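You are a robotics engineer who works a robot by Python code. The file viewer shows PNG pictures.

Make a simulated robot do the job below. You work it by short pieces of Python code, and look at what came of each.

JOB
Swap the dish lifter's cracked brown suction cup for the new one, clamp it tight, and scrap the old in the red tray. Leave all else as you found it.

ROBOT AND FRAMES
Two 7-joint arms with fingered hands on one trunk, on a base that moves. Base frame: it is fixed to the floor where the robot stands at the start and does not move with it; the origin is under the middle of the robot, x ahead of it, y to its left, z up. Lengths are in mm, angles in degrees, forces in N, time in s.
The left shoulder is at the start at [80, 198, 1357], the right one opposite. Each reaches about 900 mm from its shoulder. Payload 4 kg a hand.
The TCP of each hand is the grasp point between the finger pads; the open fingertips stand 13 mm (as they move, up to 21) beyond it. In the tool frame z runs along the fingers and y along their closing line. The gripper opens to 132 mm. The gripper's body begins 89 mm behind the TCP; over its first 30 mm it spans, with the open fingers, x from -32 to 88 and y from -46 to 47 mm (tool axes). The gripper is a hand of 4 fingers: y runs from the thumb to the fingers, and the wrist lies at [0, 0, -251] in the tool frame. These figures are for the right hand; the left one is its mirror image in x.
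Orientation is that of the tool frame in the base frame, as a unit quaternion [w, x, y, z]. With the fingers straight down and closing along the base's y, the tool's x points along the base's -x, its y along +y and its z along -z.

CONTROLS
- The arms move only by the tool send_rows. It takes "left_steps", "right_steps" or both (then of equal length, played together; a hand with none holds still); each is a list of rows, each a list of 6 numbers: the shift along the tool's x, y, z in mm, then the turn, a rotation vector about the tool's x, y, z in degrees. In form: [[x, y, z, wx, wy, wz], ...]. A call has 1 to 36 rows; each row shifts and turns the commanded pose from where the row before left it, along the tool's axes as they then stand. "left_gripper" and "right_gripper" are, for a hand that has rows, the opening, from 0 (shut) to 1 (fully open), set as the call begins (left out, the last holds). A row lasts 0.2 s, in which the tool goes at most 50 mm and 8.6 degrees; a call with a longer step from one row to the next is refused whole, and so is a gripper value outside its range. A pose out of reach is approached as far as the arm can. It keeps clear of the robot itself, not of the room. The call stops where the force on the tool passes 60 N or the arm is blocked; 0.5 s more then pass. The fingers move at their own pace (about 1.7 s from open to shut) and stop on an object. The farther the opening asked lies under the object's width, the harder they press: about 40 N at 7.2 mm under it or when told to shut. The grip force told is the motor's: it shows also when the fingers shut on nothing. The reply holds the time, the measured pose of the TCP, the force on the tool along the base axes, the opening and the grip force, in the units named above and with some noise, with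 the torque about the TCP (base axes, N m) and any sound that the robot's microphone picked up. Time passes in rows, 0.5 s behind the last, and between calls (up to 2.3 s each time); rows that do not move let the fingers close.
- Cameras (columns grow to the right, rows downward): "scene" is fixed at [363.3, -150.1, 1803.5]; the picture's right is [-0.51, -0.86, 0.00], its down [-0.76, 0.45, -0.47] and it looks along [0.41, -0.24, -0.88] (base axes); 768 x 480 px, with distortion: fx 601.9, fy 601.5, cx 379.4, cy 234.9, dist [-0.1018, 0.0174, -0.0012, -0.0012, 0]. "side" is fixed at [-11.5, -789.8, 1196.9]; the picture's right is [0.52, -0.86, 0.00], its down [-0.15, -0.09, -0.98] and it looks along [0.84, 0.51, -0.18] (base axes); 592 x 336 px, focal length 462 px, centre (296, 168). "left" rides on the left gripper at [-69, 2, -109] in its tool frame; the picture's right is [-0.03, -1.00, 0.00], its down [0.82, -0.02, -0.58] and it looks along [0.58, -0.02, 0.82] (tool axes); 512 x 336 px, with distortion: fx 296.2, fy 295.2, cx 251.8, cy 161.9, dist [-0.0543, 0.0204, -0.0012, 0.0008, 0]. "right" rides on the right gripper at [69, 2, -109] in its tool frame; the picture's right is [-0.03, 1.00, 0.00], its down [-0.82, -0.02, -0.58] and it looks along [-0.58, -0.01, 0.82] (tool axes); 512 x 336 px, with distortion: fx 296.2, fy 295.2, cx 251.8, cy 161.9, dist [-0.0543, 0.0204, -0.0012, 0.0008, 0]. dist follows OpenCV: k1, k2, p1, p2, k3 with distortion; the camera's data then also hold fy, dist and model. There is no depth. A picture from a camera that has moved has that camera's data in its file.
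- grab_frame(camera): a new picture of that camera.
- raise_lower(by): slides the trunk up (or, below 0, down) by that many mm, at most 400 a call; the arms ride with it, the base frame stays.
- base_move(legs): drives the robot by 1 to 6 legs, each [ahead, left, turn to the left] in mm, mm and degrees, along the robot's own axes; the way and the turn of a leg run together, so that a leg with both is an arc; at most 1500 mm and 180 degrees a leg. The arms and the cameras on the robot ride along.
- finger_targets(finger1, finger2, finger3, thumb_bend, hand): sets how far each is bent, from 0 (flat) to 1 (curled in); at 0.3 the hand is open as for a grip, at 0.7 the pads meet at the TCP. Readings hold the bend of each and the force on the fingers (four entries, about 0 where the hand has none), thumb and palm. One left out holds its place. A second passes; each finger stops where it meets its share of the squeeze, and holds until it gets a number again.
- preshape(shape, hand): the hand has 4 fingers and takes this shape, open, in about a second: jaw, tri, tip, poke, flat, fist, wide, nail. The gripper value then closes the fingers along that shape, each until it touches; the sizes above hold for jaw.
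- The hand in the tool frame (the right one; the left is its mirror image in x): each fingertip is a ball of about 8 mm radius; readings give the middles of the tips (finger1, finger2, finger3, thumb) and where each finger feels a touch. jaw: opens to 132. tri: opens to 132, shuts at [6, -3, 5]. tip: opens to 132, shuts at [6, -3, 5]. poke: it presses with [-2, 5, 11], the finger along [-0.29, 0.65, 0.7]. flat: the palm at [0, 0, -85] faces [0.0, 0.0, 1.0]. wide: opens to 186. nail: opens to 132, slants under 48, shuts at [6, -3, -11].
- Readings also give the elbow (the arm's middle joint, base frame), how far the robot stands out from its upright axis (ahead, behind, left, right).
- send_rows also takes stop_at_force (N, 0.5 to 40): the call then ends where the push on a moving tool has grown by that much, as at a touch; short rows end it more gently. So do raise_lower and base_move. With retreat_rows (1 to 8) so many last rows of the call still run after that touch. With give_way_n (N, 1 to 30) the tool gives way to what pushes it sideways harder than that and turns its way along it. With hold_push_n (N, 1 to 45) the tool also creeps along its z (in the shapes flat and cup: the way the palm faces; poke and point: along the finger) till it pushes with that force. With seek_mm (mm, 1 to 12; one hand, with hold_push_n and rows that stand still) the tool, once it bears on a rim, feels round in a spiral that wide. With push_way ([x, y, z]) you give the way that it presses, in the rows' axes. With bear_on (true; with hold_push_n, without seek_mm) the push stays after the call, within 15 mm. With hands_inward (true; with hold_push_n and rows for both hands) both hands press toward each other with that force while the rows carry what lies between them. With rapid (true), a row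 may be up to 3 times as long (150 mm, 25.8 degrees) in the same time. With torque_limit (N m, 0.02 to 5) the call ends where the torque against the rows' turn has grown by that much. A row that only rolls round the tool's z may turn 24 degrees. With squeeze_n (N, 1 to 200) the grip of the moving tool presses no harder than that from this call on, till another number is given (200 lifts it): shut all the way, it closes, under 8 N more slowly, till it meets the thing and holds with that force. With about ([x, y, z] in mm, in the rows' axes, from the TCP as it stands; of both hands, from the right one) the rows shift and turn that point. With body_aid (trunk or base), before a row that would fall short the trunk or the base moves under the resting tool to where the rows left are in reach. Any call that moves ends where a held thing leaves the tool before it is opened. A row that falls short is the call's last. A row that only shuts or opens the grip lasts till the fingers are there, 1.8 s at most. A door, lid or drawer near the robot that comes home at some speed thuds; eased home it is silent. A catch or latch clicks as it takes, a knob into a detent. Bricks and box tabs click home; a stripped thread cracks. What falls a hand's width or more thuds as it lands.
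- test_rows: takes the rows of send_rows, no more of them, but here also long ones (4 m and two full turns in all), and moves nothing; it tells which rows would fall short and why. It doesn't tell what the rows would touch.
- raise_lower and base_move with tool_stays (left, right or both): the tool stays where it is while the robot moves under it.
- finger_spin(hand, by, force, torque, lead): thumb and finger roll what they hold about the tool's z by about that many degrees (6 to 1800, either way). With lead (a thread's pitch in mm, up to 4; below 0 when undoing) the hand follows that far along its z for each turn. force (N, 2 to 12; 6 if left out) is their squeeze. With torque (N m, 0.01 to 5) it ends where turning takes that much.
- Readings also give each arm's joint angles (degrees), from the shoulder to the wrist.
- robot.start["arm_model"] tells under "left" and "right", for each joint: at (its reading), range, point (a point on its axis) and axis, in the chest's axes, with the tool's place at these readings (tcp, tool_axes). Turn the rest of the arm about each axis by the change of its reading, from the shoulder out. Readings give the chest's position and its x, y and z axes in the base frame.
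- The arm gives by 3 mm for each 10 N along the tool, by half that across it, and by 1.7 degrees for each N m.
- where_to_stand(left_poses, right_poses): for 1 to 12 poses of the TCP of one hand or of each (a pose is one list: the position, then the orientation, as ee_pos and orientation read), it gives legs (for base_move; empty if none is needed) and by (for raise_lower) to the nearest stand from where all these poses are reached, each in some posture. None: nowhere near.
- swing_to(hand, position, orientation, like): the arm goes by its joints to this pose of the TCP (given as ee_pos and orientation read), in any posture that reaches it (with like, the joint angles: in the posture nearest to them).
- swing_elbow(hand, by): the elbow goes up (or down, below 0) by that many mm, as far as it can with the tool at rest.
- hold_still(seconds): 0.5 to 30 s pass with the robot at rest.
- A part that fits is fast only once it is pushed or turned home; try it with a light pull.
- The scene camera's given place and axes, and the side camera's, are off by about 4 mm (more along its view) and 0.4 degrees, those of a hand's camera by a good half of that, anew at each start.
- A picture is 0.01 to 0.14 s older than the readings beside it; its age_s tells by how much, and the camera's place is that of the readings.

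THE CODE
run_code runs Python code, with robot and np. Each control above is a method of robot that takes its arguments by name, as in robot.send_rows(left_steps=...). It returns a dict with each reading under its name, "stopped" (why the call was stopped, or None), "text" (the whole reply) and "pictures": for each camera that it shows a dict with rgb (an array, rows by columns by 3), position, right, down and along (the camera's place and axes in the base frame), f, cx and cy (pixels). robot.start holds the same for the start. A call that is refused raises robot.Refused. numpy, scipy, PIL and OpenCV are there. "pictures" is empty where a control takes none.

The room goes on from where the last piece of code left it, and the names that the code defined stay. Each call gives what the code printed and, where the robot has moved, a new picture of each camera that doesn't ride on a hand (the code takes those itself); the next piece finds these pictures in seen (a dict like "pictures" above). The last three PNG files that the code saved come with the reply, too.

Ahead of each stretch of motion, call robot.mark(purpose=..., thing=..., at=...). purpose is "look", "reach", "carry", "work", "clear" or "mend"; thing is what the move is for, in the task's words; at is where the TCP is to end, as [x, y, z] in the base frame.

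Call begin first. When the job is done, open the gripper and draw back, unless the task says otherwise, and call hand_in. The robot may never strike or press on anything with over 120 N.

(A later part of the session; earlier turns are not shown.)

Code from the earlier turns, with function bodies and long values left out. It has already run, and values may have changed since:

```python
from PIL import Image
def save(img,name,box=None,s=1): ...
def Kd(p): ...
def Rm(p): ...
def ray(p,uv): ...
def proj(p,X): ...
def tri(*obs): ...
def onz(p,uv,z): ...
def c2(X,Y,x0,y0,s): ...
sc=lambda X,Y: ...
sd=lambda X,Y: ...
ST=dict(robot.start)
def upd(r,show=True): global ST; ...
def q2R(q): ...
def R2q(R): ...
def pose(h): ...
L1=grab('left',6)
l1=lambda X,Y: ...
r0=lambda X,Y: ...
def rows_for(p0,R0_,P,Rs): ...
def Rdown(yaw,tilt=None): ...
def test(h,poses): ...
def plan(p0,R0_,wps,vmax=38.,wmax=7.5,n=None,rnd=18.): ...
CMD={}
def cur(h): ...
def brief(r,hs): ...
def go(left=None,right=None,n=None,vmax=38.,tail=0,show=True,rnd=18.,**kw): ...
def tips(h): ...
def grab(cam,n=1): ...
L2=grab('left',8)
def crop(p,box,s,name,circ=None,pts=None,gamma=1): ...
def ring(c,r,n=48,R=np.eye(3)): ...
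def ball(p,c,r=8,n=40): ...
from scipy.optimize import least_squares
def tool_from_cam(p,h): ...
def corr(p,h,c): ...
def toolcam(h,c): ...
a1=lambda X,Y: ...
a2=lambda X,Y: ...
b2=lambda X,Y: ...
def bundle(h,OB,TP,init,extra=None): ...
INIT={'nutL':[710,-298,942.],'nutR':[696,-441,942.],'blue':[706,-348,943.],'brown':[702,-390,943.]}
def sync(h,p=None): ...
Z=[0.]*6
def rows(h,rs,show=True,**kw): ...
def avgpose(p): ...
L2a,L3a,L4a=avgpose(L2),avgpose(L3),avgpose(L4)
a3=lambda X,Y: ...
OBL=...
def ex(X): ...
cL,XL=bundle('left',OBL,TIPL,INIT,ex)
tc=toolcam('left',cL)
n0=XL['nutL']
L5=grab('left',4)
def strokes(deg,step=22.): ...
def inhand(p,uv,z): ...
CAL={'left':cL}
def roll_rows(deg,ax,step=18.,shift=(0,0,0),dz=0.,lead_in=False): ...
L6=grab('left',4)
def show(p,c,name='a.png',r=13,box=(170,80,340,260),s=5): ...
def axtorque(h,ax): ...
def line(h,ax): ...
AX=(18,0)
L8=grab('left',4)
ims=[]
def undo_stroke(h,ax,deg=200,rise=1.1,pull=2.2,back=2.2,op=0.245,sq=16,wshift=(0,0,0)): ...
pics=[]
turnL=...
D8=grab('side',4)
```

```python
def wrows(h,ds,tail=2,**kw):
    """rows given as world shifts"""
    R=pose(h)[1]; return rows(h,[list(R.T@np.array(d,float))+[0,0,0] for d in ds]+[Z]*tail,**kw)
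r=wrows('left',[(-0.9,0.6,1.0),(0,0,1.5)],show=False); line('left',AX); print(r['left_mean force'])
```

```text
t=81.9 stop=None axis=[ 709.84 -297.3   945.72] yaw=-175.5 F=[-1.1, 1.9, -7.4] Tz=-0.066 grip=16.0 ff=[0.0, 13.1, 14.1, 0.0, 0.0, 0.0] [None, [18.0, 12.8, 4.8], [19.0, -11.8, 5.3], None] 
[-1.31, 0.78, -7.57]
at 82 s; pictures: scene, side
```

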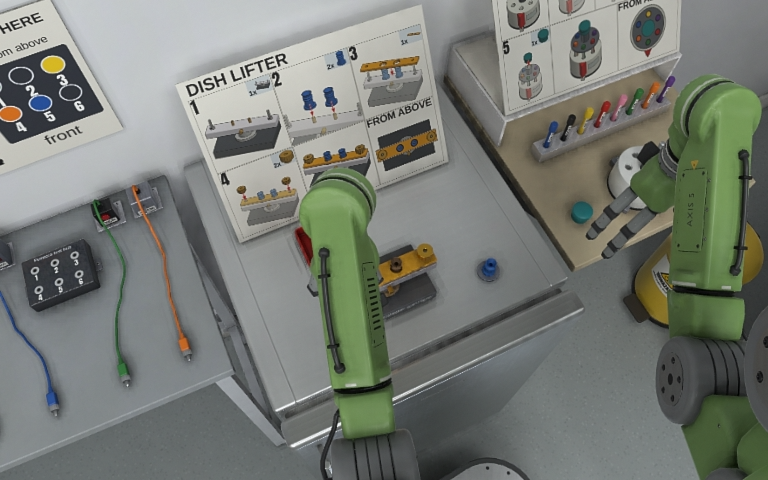

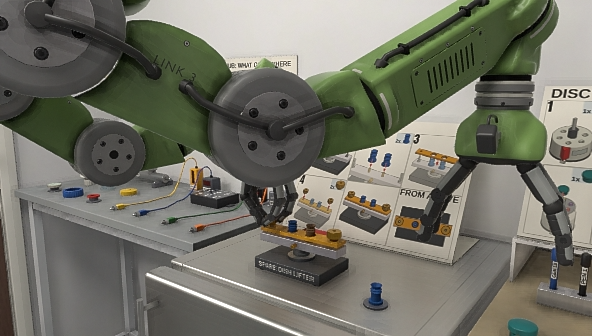

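```python
def undo_loop(h,ax,nmax,back0,F0=(0,0,0),thr=-2.0,deg=200,rise=1.35,pull=2.8):
    F=np.array(F0,float); k=0; pics=[]
    for i in range(nmax):
        r=undo_stroke(h,ax,deg=deg,rise=rise,pull=pull,back=back0 if i==0 else pull,wshift=np.clip([0.17*F[0],0.17*F[1],0],-1,1)); k+=deg
        if r is None or r['stopped']: break
        F=np.array(r[h+'_mean force'])
        if F[2]>thr: break
    return k
turnL+=undo_loop('left',AX,4,4.2,(-1.3,0.8,0)); print(turnL)
p=grab('left',3); _=show(p,n0)
D8=grab('side',4); _=crop(D8,(235,190,355,270),9,'b.png')
```

```text
open: axis at [ 710.08 -298.82  946.34] F [-0.5, -0.3, -0.3] None
t=94.7 stop=None axis=[ 709.44 -298.66  947.43] yaw=-175.4 F=[-0.7, 1.0, -5.4] Tz=-0.019 grip=15.9 ff=[0.0, 13.2, 14.0, 0.0, 0.0, 0.1] [None, [18.7, 13.5, 4.7], [17.4, -12.4, 4.4], None] 
  mean F [-0.47, 0.98, -4.44]
  open: axis at [ 710.37 -298.25  946.67] F [-0.4, 0.0, 0.1] None
t=103.4 stop=None axis=[ 710.43 -298.55  949.97] yaw=-175.1 F=[0.0, -0.3, -1.0] Tz=0.025 grip=15.7 ff=[0.1, 14.5, 15.1, 0.0, 0.0, 0.0] [None, [17.8, 12.8, 4.9], [18.5, -12.0, 5.4], None] 
  mean F [0.02, 0.0, -0.84]
1600
tcp [ 693.59 -300.27  949.77] thing in tool [17.41 -0.92 10.31]
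at 103 s; pictures: scene, side, a.png, b.png
```

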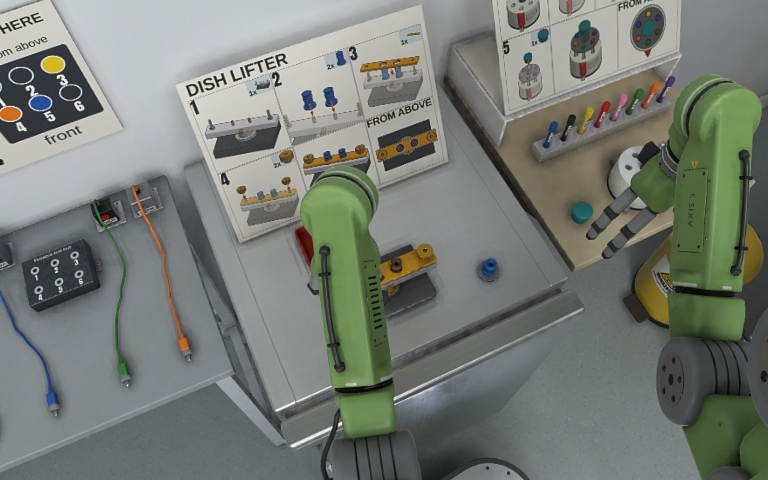

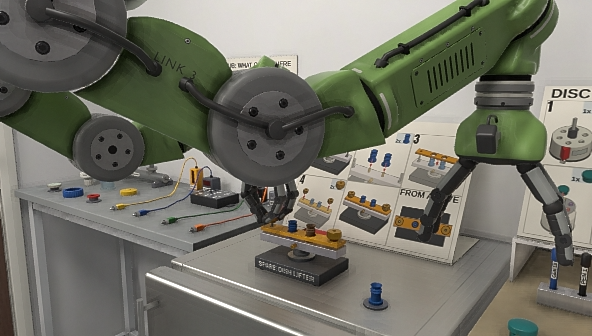

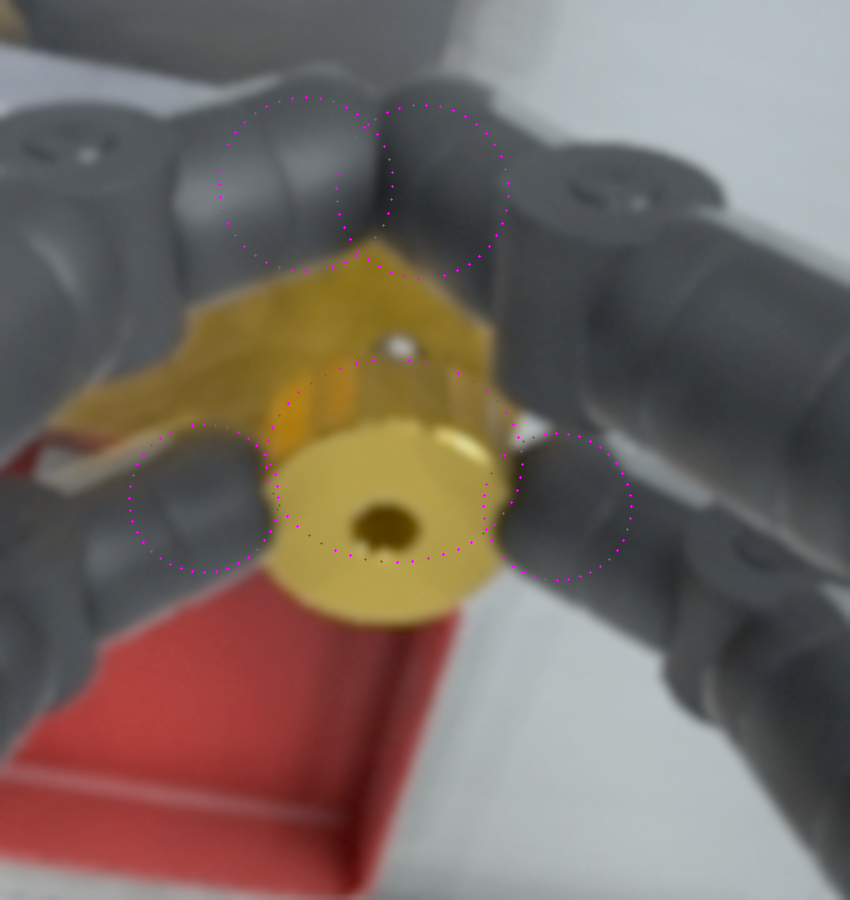

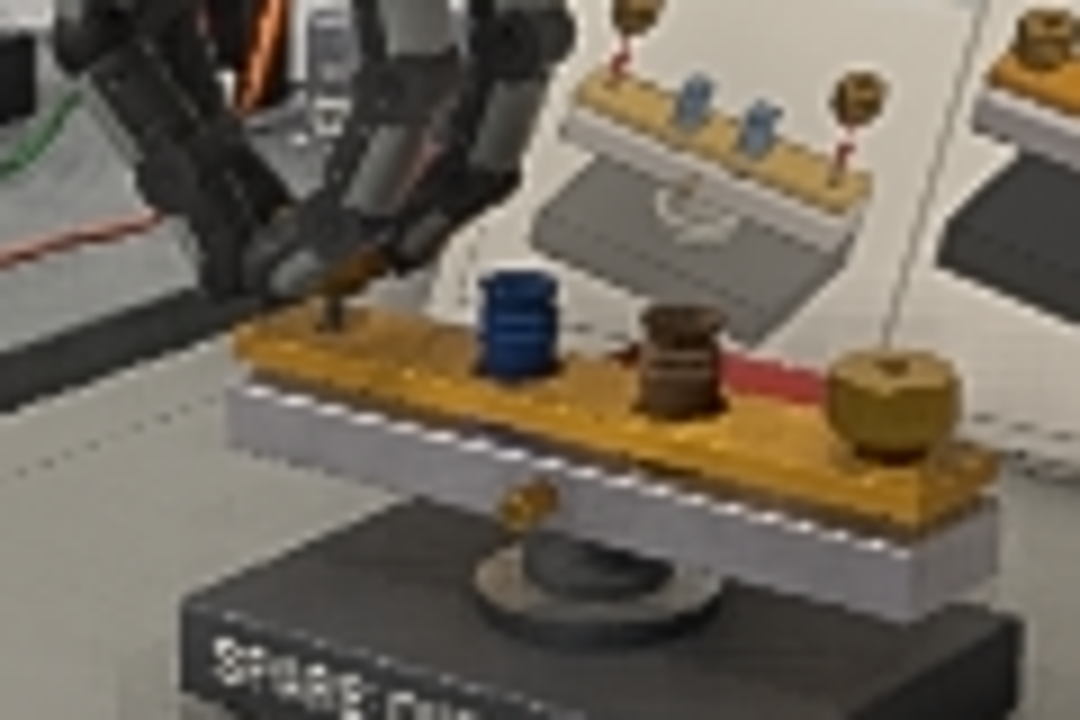

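```python
Lfree=grab('left',4); pL,RL=tool_from_cam(avgpose(Lfree),'left'); pL_free=pL.copy()
RLe=Rdown(184.3); RRs=Rdown(-15.7)
CMD['left']=(pL,RL); CMD['right']=pose('right')
nR=XL['nutR'].copy(); AXR=(-18,0)
def tcp_for(c,R,ax,z): 
    q=np.array(c,float)-R@np.array([ax[0],ax[1],0]); q[2]=z; return q
spotL=np.array([685.,-205,0])
robot.mark(purpose='carry',thing='left thumb nut, to the machine top',at=list(tcp_for(spotL,RLe,AX,868)))
r=wrows('left',[(0,0,3),(0,0,6),(0,0,9)],tail=0,show=False); line('left',AX); CMD['left']=(pL+[0,0,18],RL)
r=go(left=[(tcp_for((705,-260,0),RLe,AX,975),RLe),(tcp_for(spotL,RLe,AX,950),RLe),(tcp_for(spotL,RLe,AX,880),RLe)],
     right=[(tcp_for(nR+[-20,-40,0],RRs,AXR,1000),RRs),(tcp_for(nR,RRs,AXR,975),RRs)],right_gripper=0.3,rnd=30)
L9=grab('left',4); R2=grab('right',6)
save(L9['rgb'],'a.png',None,2); save(R2['rgb'],'b.png',None,2.4)
```

```text
t=104.5 stop=None axis=[ 710.64 -298.69  969.77] yaw=-175.2 F=[0.3, -0.4, -0.7] Tz=-0.012 grip=15.8 ff=[0.0, 14.8, 14.7, 0.0, 0.0, 0.0] [None, [17.4, 12.4, 5.8], [19.0, -11.9, 5.4], None] 
t 107.7 stopped: None
   left_ee_pos: [665.6, -204.4, 880.7]
   left_orientation: [0.001, 0.999, 0.037, 0.001]
   left_force: [0.7, -0.2, -0.5]
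   left_wrist_torque: [0.04, -0.01, 0.01]
   left_gripper_width: 4.8
   left_finger_force: 15.9
   left_bend: [0.71, 0.64, 0.65, 0.7]
   left_finger forces: [0.1, 14.6, 14.7, 0.1, 0.0, 0.0]
   left_fingertips: [[-17.5, 7.3, 3.4], [17.6, 17.7, 4.5], [17.9, -17.1, 5.0], [-16.8, -2.5, 4.1]]
   left_touch: [-, [18.2, 13.2, 4.4], [17.8, -11.4, 4.5], -]
   left_joint angles: [-10.7, -1.4, 27.4, 83.3, 125.8, 140.5, 50.7]
   right_ee_pos: [679.4, -437.4, 976.0]
   right_orientation: [-0.002, 0.136, 0.991, 0.001]
   right_force: [0.5, 0.4, 0.8]
   right_wrist_torque: [0.02, -0.04, 0.0]
   right_gripper_width: 38.6
   right_finger_force: 0.1
   right_bend: [0.58, 0.58, 0.58, 0.58]
   right_finger forces: [0.0, 0.1, 0.1, 0.0, 0.0, 0.0]
   right_fingertips: [[17.9, 27.9, 5.1], [-17.4, 28.1, 5.1], [-18.1, -27.5, 4.7], [18.8, -27.6, 6.1]]
   right_joint angles: [-11.9, -12.9, 69.6, 56.2, 119.7, 148.4, 57.1]
   left joints allow a turn about the tool's z of: [240.0, -120.0]
   right joints allow a turn about the tool's z of: [120.0, -240.0]
at 108 s; pictures: scene, side, a.png, b.png
```

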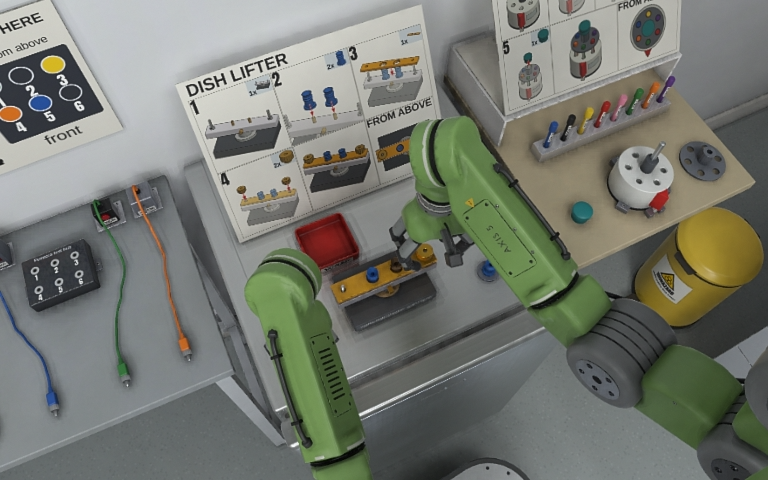

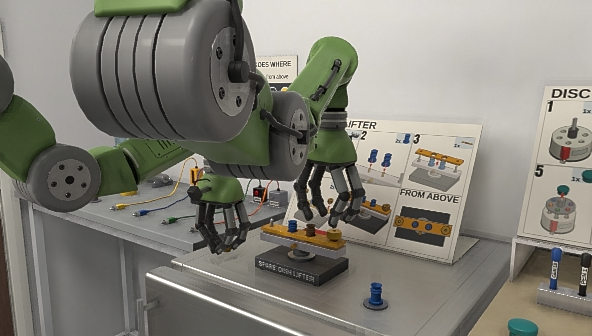

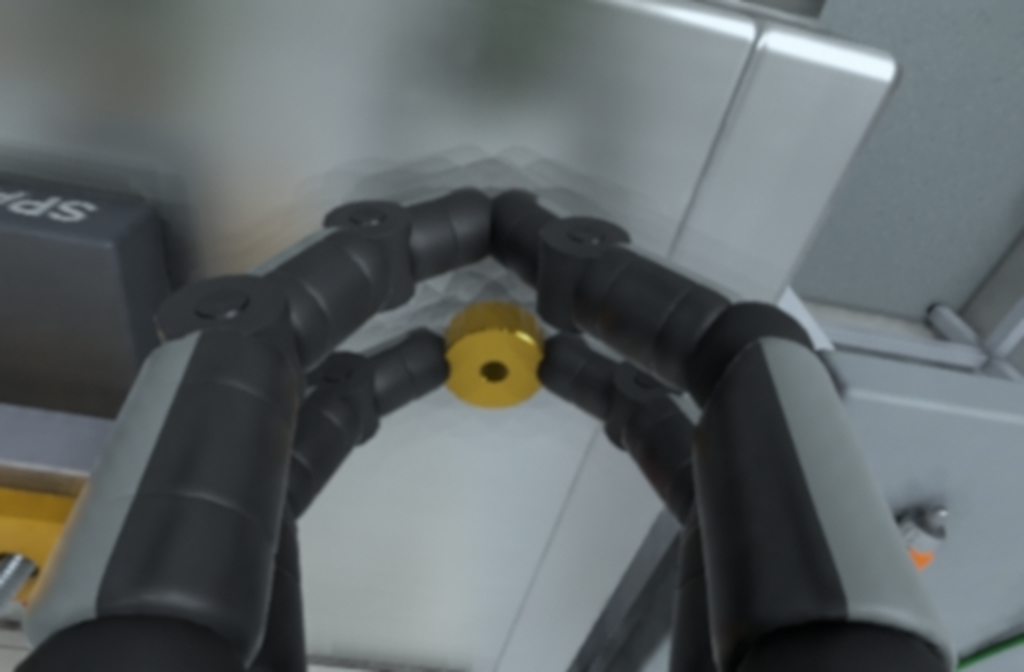

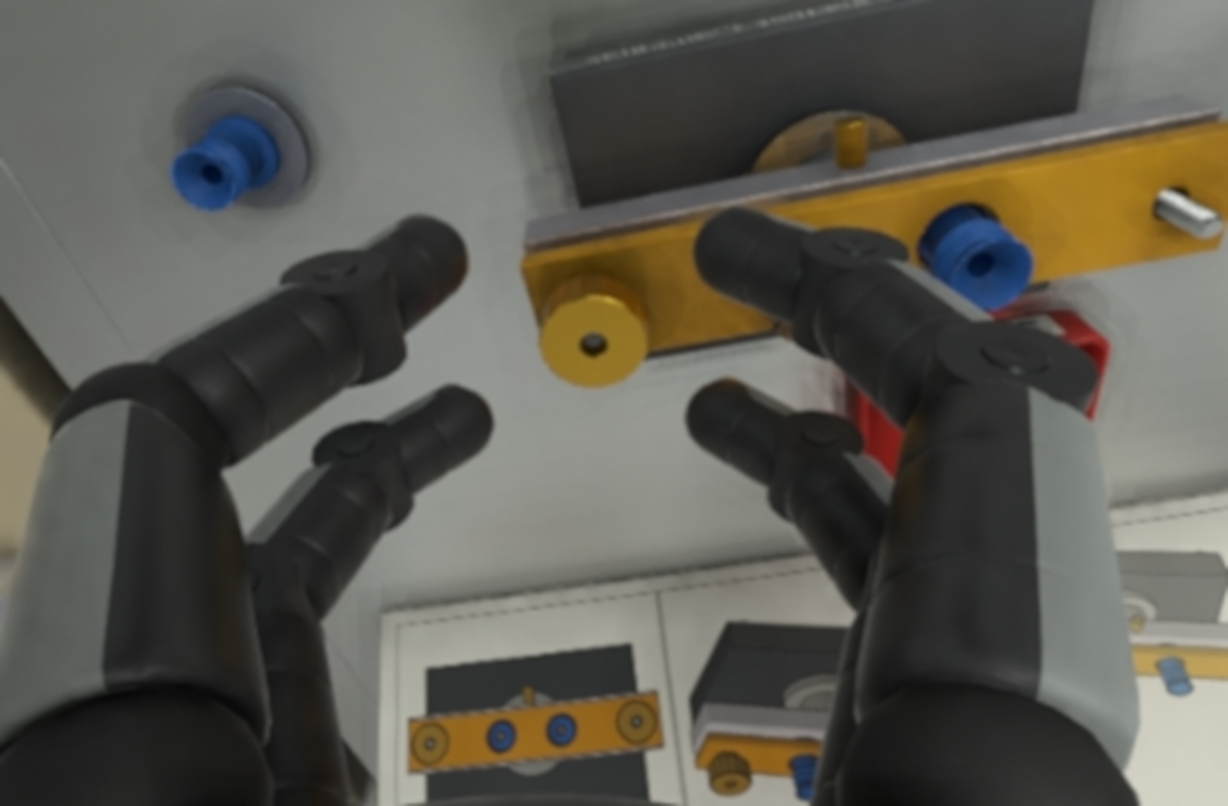

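```python
r=wrows('left',[(0,0,-4)]*5,tail=0,stop_at_force=2.5,show=False); line('left',AX)
Lset=grab('left',2); pLset=tool_from_cam(avgpose(Lset),'left')[0]; print(pLset)
if r['stopped']:
    robot.mark(purpose='clear',thing='left thumb nut',at=list(pLset+[0,0,60]))
    r=rows('left',[Z,Z,[0,0,-6,0,0,0],[0,0,-20,0,0,0],[0,0,-24,0,0,0],[0,0,-10,0,0,0]],left_gripper=0.28,show=False); line('left',AX)
L10=grab('left',4); _=crop(L10,(170,20,340,200),5,'a.png')
CAL['right']=np.zeros(6); tcr=toolcam('right',CAL['right']); q=avgpose(R2)
_=crop(R2,(150,60,360,210),6,'b.png',[ball(tcr,[x,y,5],7.3) for x in(-18,18) for y in(-27.8,27.8)]+[proj(q,ring(nR,13))],gamma=0.7)
_=crop(L2,(150,60,360,210),6,'c.png',[ball(tc,[x,y,5],7.3) for x in(-18,18) for y in(-29.8,29.8)],gamma=0.7)
```

```text
t=109.1 stop=stopped in row 5 (left hand): the force on the tool changed by as much as was asked; the commanded pose now lies on the row's line, as far along as the tool got axis=[ 685.45 -201.87  869.93] yaw=-175.8 F=[-0.2, 0.4, 0.4] Tz=-0.007 grip=16.1 ff=[0.1, 15.6, 15.5, 0.0, 0.0, 0.1] [None, [17.6, 13.4, 3.6], [18.5, -11.5, 4.8], None] 
[ 667.53 -203.81  869.44]
t=111.6 stop=None axis=[ 684.25 -203.4   929.13] yaw=-175.9 F=[0.2, 1.1, -0.4] Tz=-0.010 grip=0.2 ff=[0.1, 0.0, 0.0, 0.1, 0.1, 0.0]
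at 112 s; pictures: scene, side, a.png, b.png, c.png
```

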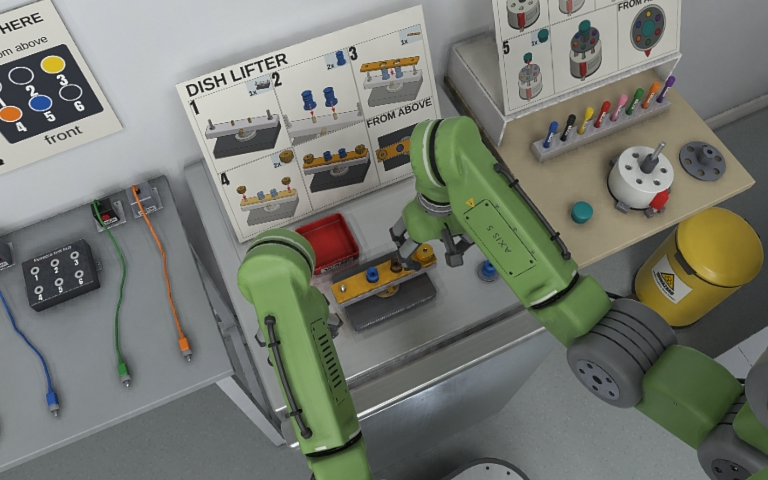

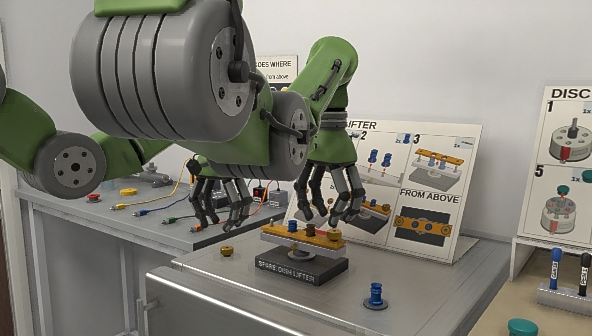

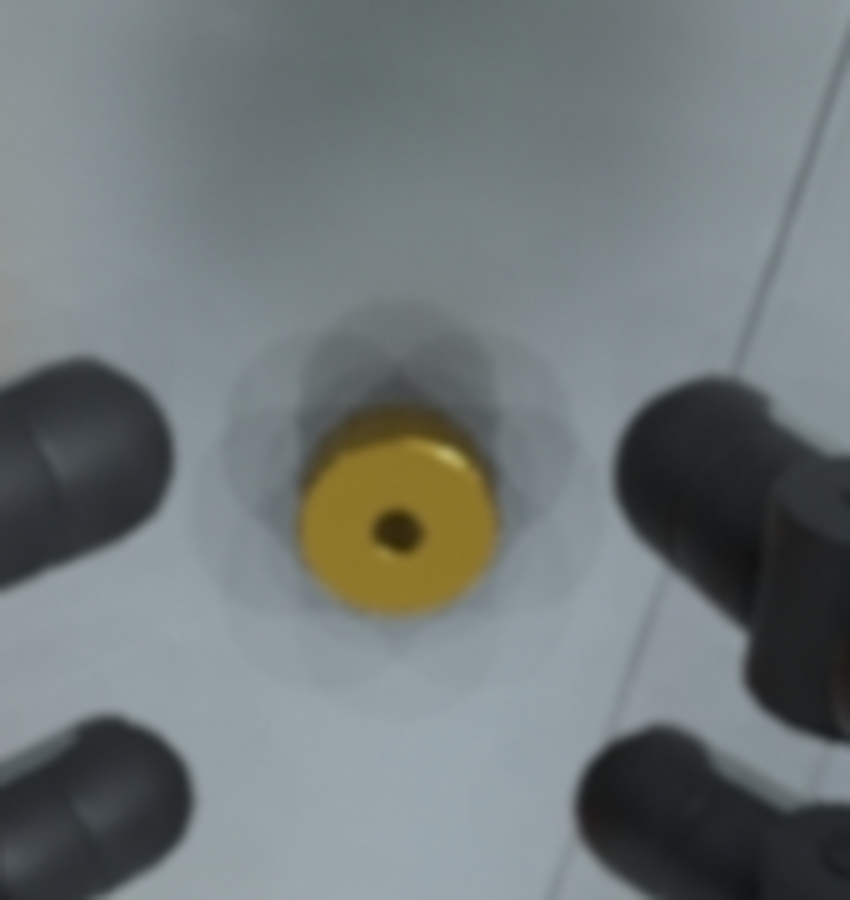

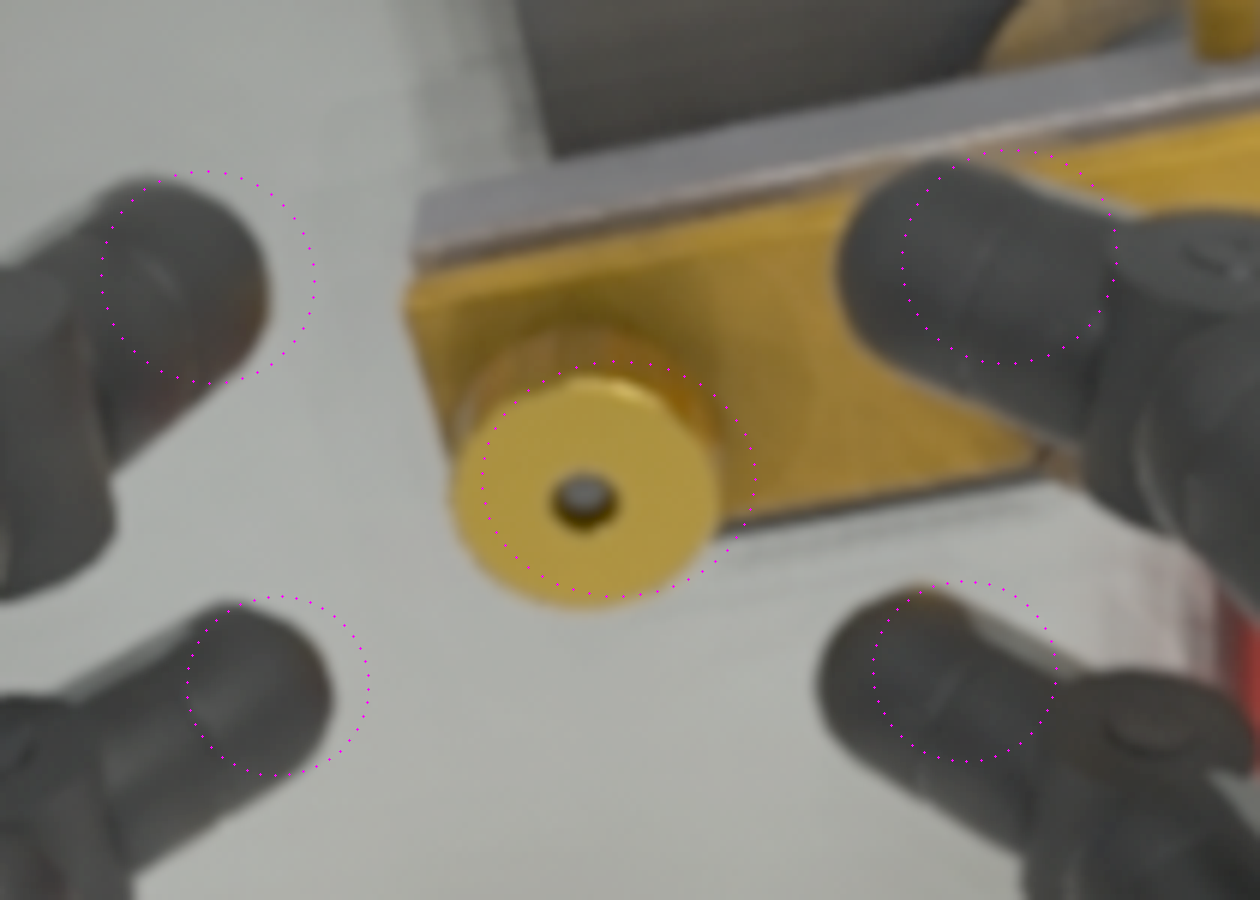

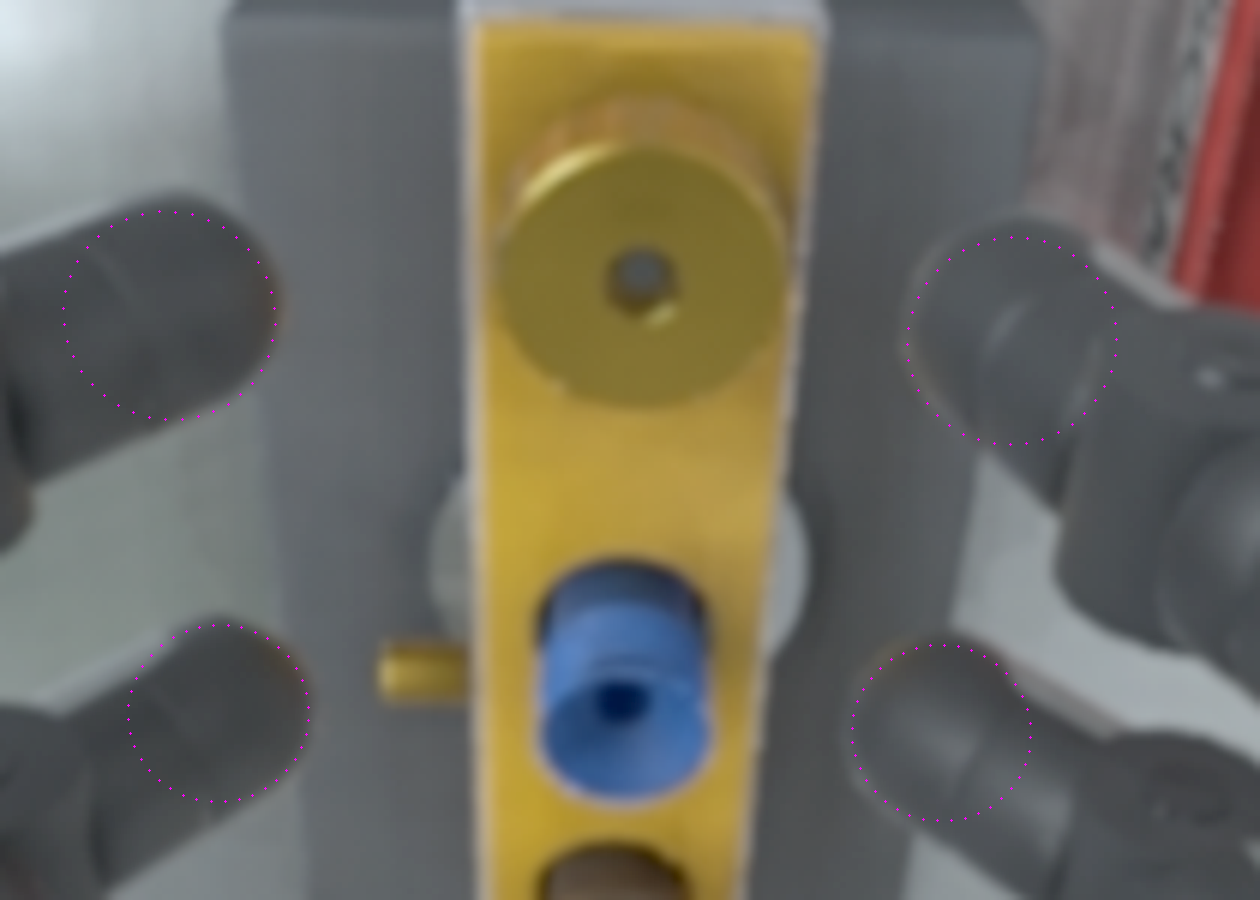

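```python
_=crop(R2,(55,20,155,100),8,'a.png'); _=crop(R2,(370,50,512,140),8,'b.png')
```

```text
at 112 s; pictures: a.png, b.png
```

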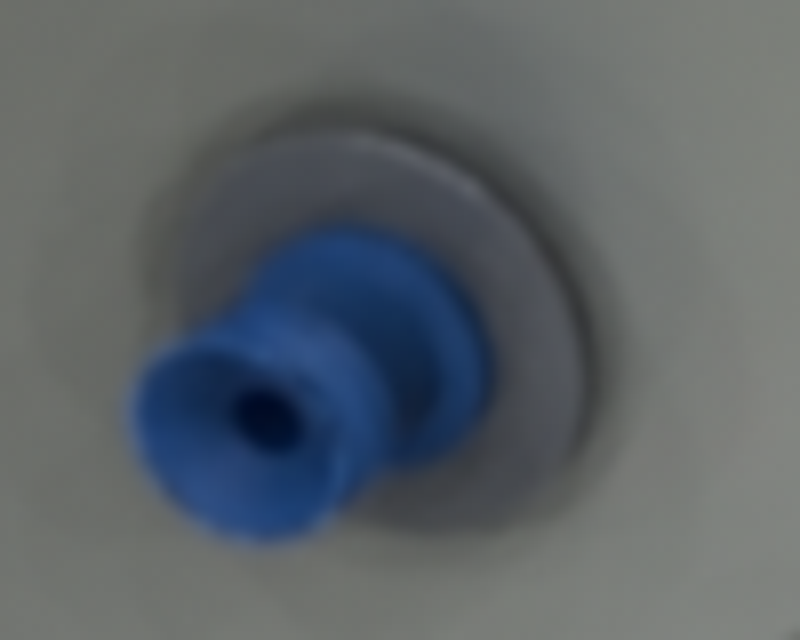

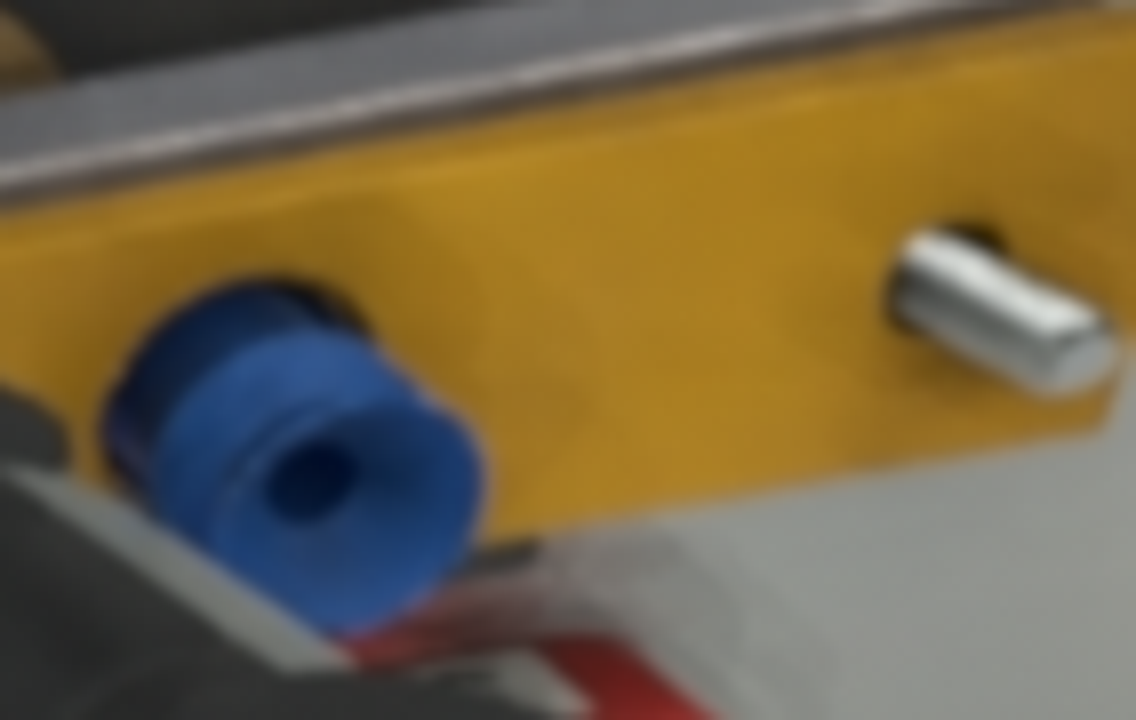

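```python
r2=lambda X,Y:c2(X,Y,150,60,6)
R2a,L5a,L6a=avgpose(R2),avgpose(L5),avgpose(L6); L1['hand']='left'
OB=[o for o in OBL]+[(L2a,'new',b2(148,983)),(L5a,'nutL',c2(321,434,170,80,4)),(L6a,'nutL',c2(386,553,170,80,5)),
   (R2a,'nutR',r2(585,497)),(R2a,'blue',c2(350,518,370,50,8)),(R2a,'new',c2(238,442,55,20,8)),(R2a,'studL',c2(1080,358,370,50,8))]
TP={'left':[([-18,29.8,5],r2(281,305),r2(0,192)[1],1),([-18,-29.8,5],r2(903,337),r2(0,217)[1],-1),([18,29.8,5],r2(312,705),r2(0,617)[1],1),([18,-29.8,5],r2(845,730),r2(0,632)[1],-1)],
    'right':[([18,-27.8,5],r2(268,295),r2(0,177)[1],1),([18,27.8,5],r2(837,268),r2(0,158)[1],-1),([-18,-27.8,5],r2(332,697),r2(0,602)[1],1),([-18,27.8,5],r2(817,685),r2(0,585)[1],-1)]}
def bundle2(OB,init,extra=None):
    names=sorted({o[1] for o in OB}); pics=[]
    for o in OB:
        if not any(o[0] is q for q in pics): pics.append(o[0])
    idx=[[o[0] is z for z in pics].index(True) for o in OB]
    N=16
    def un(x): return {'left':x[:6],'right':x[6:12]},{n:x[N+3*i:N+3+3*i] for i,n in enumerate(names)},x[N+3*len(names):].reshape(-1,3)
    def f(x):
        C,X,dp=un(x); r=list(dp.ravel()/0.4)+[x[12]/0.7,x[13]/0.7,x[14]/3,x[15]/1.5]
        for h,c in C.items():
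            r+=list(c[:3]/2.5)+list(c[3:]/0.3); t_=toolcam(h,c)
            for t,uv,vt,sg in TP[h]:
                b=ball(t_,t,7.5+x[12+(h=='right')],120); r.append(((b[:,0].max() if sg>0 else b[:,0].min())-uv[0])/0.6)
                r.append((b[:,1].min()+x[14]*0.0-vt+x[14])/0.6); r.append((b[:,1].mean()+x[15]-uv[1])/1.2)
        cp=[corr(q,q['hand'],C[q['hand']]) for q in pics]
        for q,d in zip(cp,dp): q['position']=q['position']+d
        for (p,n,uv),i in zip(OB,idx): r+=list((proj(cp[i],X[n])[0]-uv)/0.5)
        r+=[(X['nutL'][2]-X['nutR'][2])/0.2,(X['blue'][2]-X['brown'][2])/0.3]
        d=(X['nutL']-X['nutR'])[:2]; m=(X['nutL']+X['nutR'])[:2]/2; u=d/np.linalg.norm(d)
        r+=list(((X['blue']+X['brown'])[:2]/2-m)/0.3)+[float(np.cross(u,(X['blue']-X['brown'])[:2]))/0.4]
        if extra: r+=extra(X)
        return np.array(r)
    x0=np.r_[np.zeros(N),np.concatenate([init[n] for n in names]),np.zeros(3*len(pics))]
    s=least_squares(f,x0); sd=np.sqrt(np.diag(np.linalg.inv(s.jac.T@s.jac)))
    C,X,dp=un(s.x); Cs,Xs,_=un(sd)
    for h in C: print(h,C[h],'sd',Cs[h])
    print('aux',s.x[12:16],'cost',2*s.cost,len(s.fun)-len(x0))
    for n in names: print(' ',n,X[n],Xs[n])
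    return C,X
INIT.update({'new':[641,-545,882.],'studL':[710,-298,937.]})
ex2=lambda X: ex(X)+list((X['studL']-X['nutL'])[:2]/0.2)
C2,X2=bundle2(OB,INIT,ex2)
```

```text
left [-4.16 -1.96  1.71 -0.14  0.27 -0.25] sd [0.46 0.44 0.95 0.17 0.18 0.13]
right [ 0.9   3.26 -0.42 -0.25  0.22 -0.08] sd [0.63 0.62 0.97 0.24 0.26 0.15]
aux [ 0.42  0.36 -0.47 -0.44] cost 35.96432229827626 53
  blue [ 705.96 -349.39  940.91] [0.24 0.31 0.96]
  brown [ 701.81 -390.27  940.75] [0.34 0.41 0.99]
  new [ 641.83 -543.95  883.09] [0.64 1.77 2.09]
  nutL [ 710.79 -298.15  939.56] [0.21 0.25 0.99]
  nutR [ 696.69 -441.35  939.57] [0.39 0.41 0.99]
  studL [ 710.89 -298.24  936.27] [0.27 0.32 1.17]
at 112 s; pictures: none, as the robot has not moved
```

```python
CAL=dict(C2); n0=X2['nutL']; nR=X2['nutR']
def est(h,p=None):
    p=p or grab(h); return tool_from_cam(avgpose(p),h)
CMD['right']=est('right',R2)
robot.mark(purpose='reach',thing='right thumb nut',at=list(tcp_for(nR,RRs,AXR,938.5)))
r=go(right=[(tcp_for(nR,RRs,AXR,955),RRs),(tcp_for(nR,RRs,AXR,938),RRs)],right_gripper=0.25,n=5,rnd=6,show=False); line('right',AXR)
R3=grab('right',4); _=show(R3,nR)
```

```text
t=112.8 stop=None axis=[ 696.03 -442.75  938.24] yaw=-15.6 F=[0.0, -1.0, -0.5] Tz=0.017 grip=0.0 ff=[0.0, 0.0, 0.1, 0.0, 0.1, 0.0]  
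tcp [ 679.37 -437.92  937.78] thing in tool [-17.6    1.39  -1.81]
at 113 s; pictures: scene, side, a.png
```

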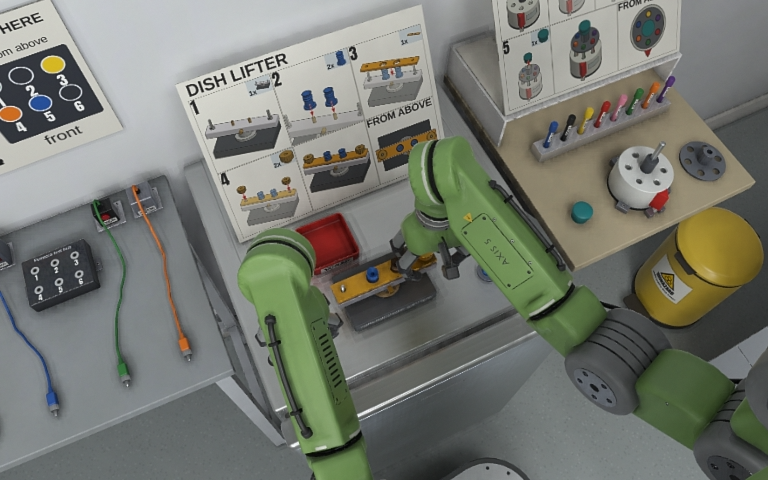

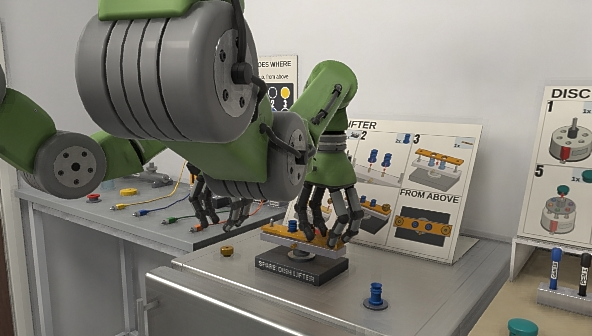

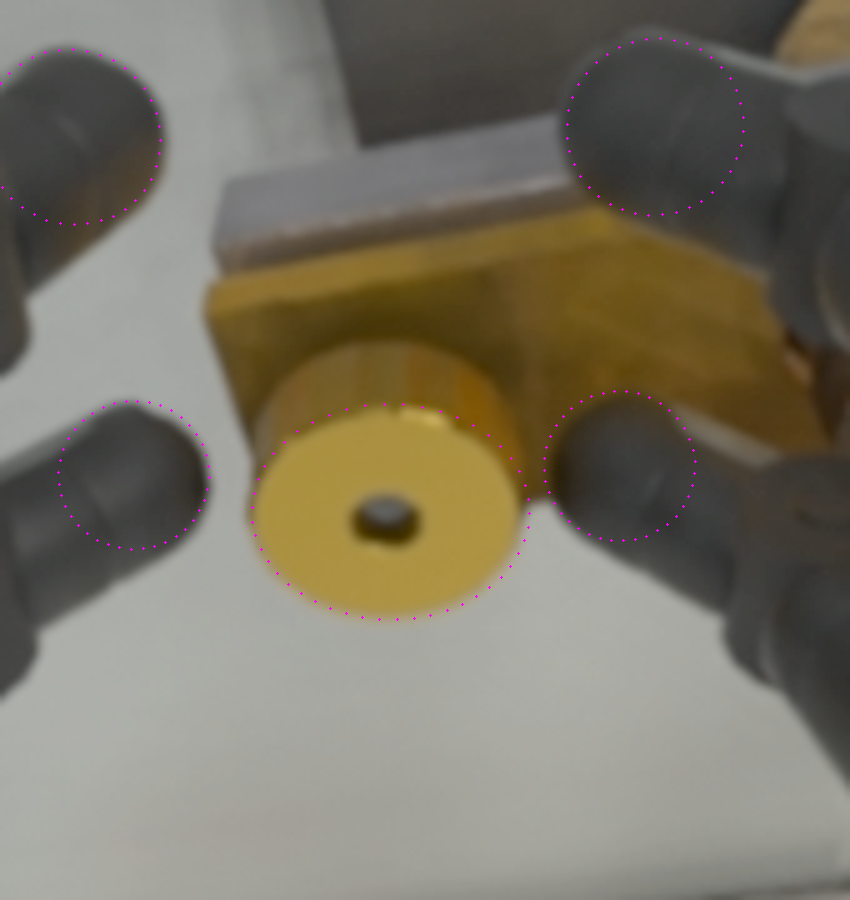

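```python
robot.mark(purpose='work',thing='unscrew the right thumb nut',at=list(tcp_for(nR,Rdown(184.3),AXR,949)))
r=rows('right',[[0.3,0.9,0,0,0,0],Z,Z,Z,Z],right_gripper=0.0,squeeze_n=25,show=False); line('right',AXR)
for a in (-2,-4):
    r=rows('right',[[0,0,0,0,0,a]],about=[-18,0,0],torque_limit=1.2,show=False); line('right',AXR)
    if r['stopped']: break
if not r['stopped']:
    r=rows('right',roll_rows(-194,AXR,step=16,dz=-1.4),rapid=True,show=False); line('right',AXR); print(ST['right_joint angles'])
turnR=200
R4=grab('right',4); _=show(R4,nR)
```

```text
t=116.0 stop=None axis=[ 696.41 -440.42  938.  ] yaw=-15.9 F=[0.1, 0.5, -1.4] Tz=-0.019 grip=25.0 ff=[0.0, 21.3, 21.1, 0.1, 0.1, 0.0] [None, [-17.6, 11.9, 5.3], [-19.1, -12.6, 4.2], None] 
t=116.5 stop=None axis=[ 696.38 -440.29  938.3 ] yaw=-13.8 F=[0.5, 0.1, -2.4] Tz=-0.004 grip=25.3 ff=[0.0, 21.2, 21.1, 0.1, 0.0, 0.0] [None, [-17.7, 12.1, 5.0], [-18.9, -12.3, 4.0], None] 
t=117.1 stop=None axis=[ 696.13 -440.42  937.13] yaw=-10.0 F=[-0.1, -1.4, -2.7] Tz=-0.005 grip=24.8 ff=[0.1, 21.1, 21.7, 0.0, 0.1, 0.1] [None, [-18.0, 12.4, 5.2], [-18.2, -13.0, 3.4], None] 
t=120.0 stop=None axis=[ 695.55 -440.87  938.4 ] yaw=-175.6 F=[0.0, -1.2, -3.8] Tz=0.018 grip=25.0 ff=[0.0, 23.7, 21.0, 0.1, 0.0, 0.0] [None, [-18.1, 11.8, 4.6], [-18.5, -13.3, 3.6], None] 
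[-10.9, -9.4, 81.5, 25.0, 139.1, 119.8, -124.4]
tcp [ 713.65 -440.2   938.66] thing in tool [-17.    -0.18  -0.89]
at 120 s; pictures: scene, side, a.png
```

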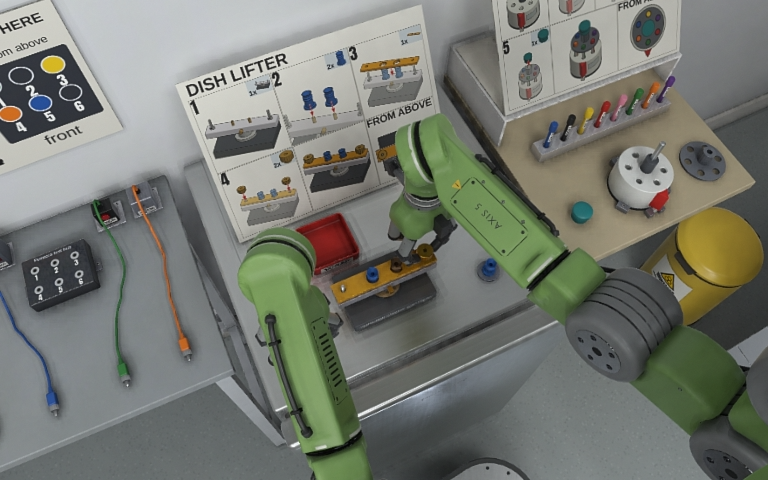

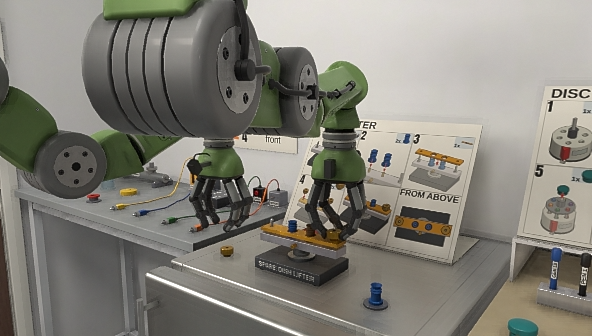

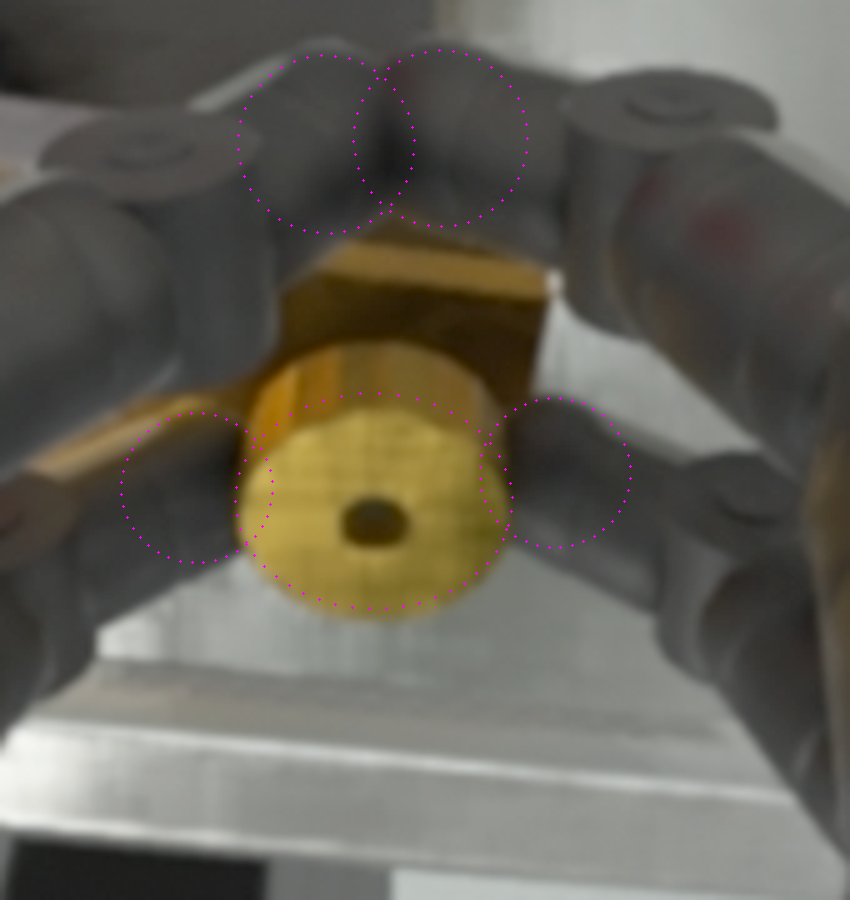

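```python
def undo_stroke(h,ax,deg=200,ret=None,rise=1.1,pull=2.2,back=2.2,op=0.245,sq=16,wshift=(0,0,0)):
    sh=pose(h)[1].T@np.array(wshift,float)
    rows(h,[Z,Z]+roll_rows(ret or deg,ax,step=24,shift=sh,dz=back),rapid=True,show=False,**{h+'_gripper':op})
    p,R=pose(h); s=f"  open: axis at {p+R@np.array([ax[0],ax[1],0])} F {ST[h+'_force']} {ST['stopped']}"
    if ST['stopped'] or np.linalg.norm(ST[h+'_force'])>4: print(s); return None
    r=rows(h,[Z,Z,Z]+roll_rows(-deg,ax,step=20,dz=-(rise+pull))+[Z,Z],rapid=True,show=False,squeeze_n=sq,**{h+'_gripper':0.0}); print(s); line(h,ax); print('  mean F',r.get(h+'_mean force'))
    return r
F=np.zeros(3)
for i in range(6):
    r=undo_stroke('right',AXR,deg=220,ret=210 if i==0 else 220,rise=1.2,pull=2.4,back=1.0 if i==0 else 2.5,wshift=np.clip([0.17*F[0],0.17*F[1],0],-1,1))
    if r is None or r['stopped']: break
    turnR+=220; F=np.array(r['right_mean force'])
    if F[2]>-1.8: break
print(turnR)
R5=grab('right',4); _=show(R5,nR)
```

```text
open: axis at [ 696.18 -439.59  940.24] F [-0.9, -0.1, 0.4] None
t=132.7 stop=None axis=[ 696.47 -440.8   940.7 ] yaw=-165.5 F=[1.9, -2.9, -1.5] Tz=-0.049 grip=16.0 ff=[0.1, 16.7, 14.0, 0.0, 0.0, 0.0] [None, [-17.9, 13.1, 5.2], [-19.1, -11.6, 4.6], None] 
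  mean F [1.53, -2.69, -1.18]
420
tcp [ 713.85 -435.97  940.89] thing in tool [-17.96   0.86   1.31]
at 133 s; pictures: scene, side, a.png
```

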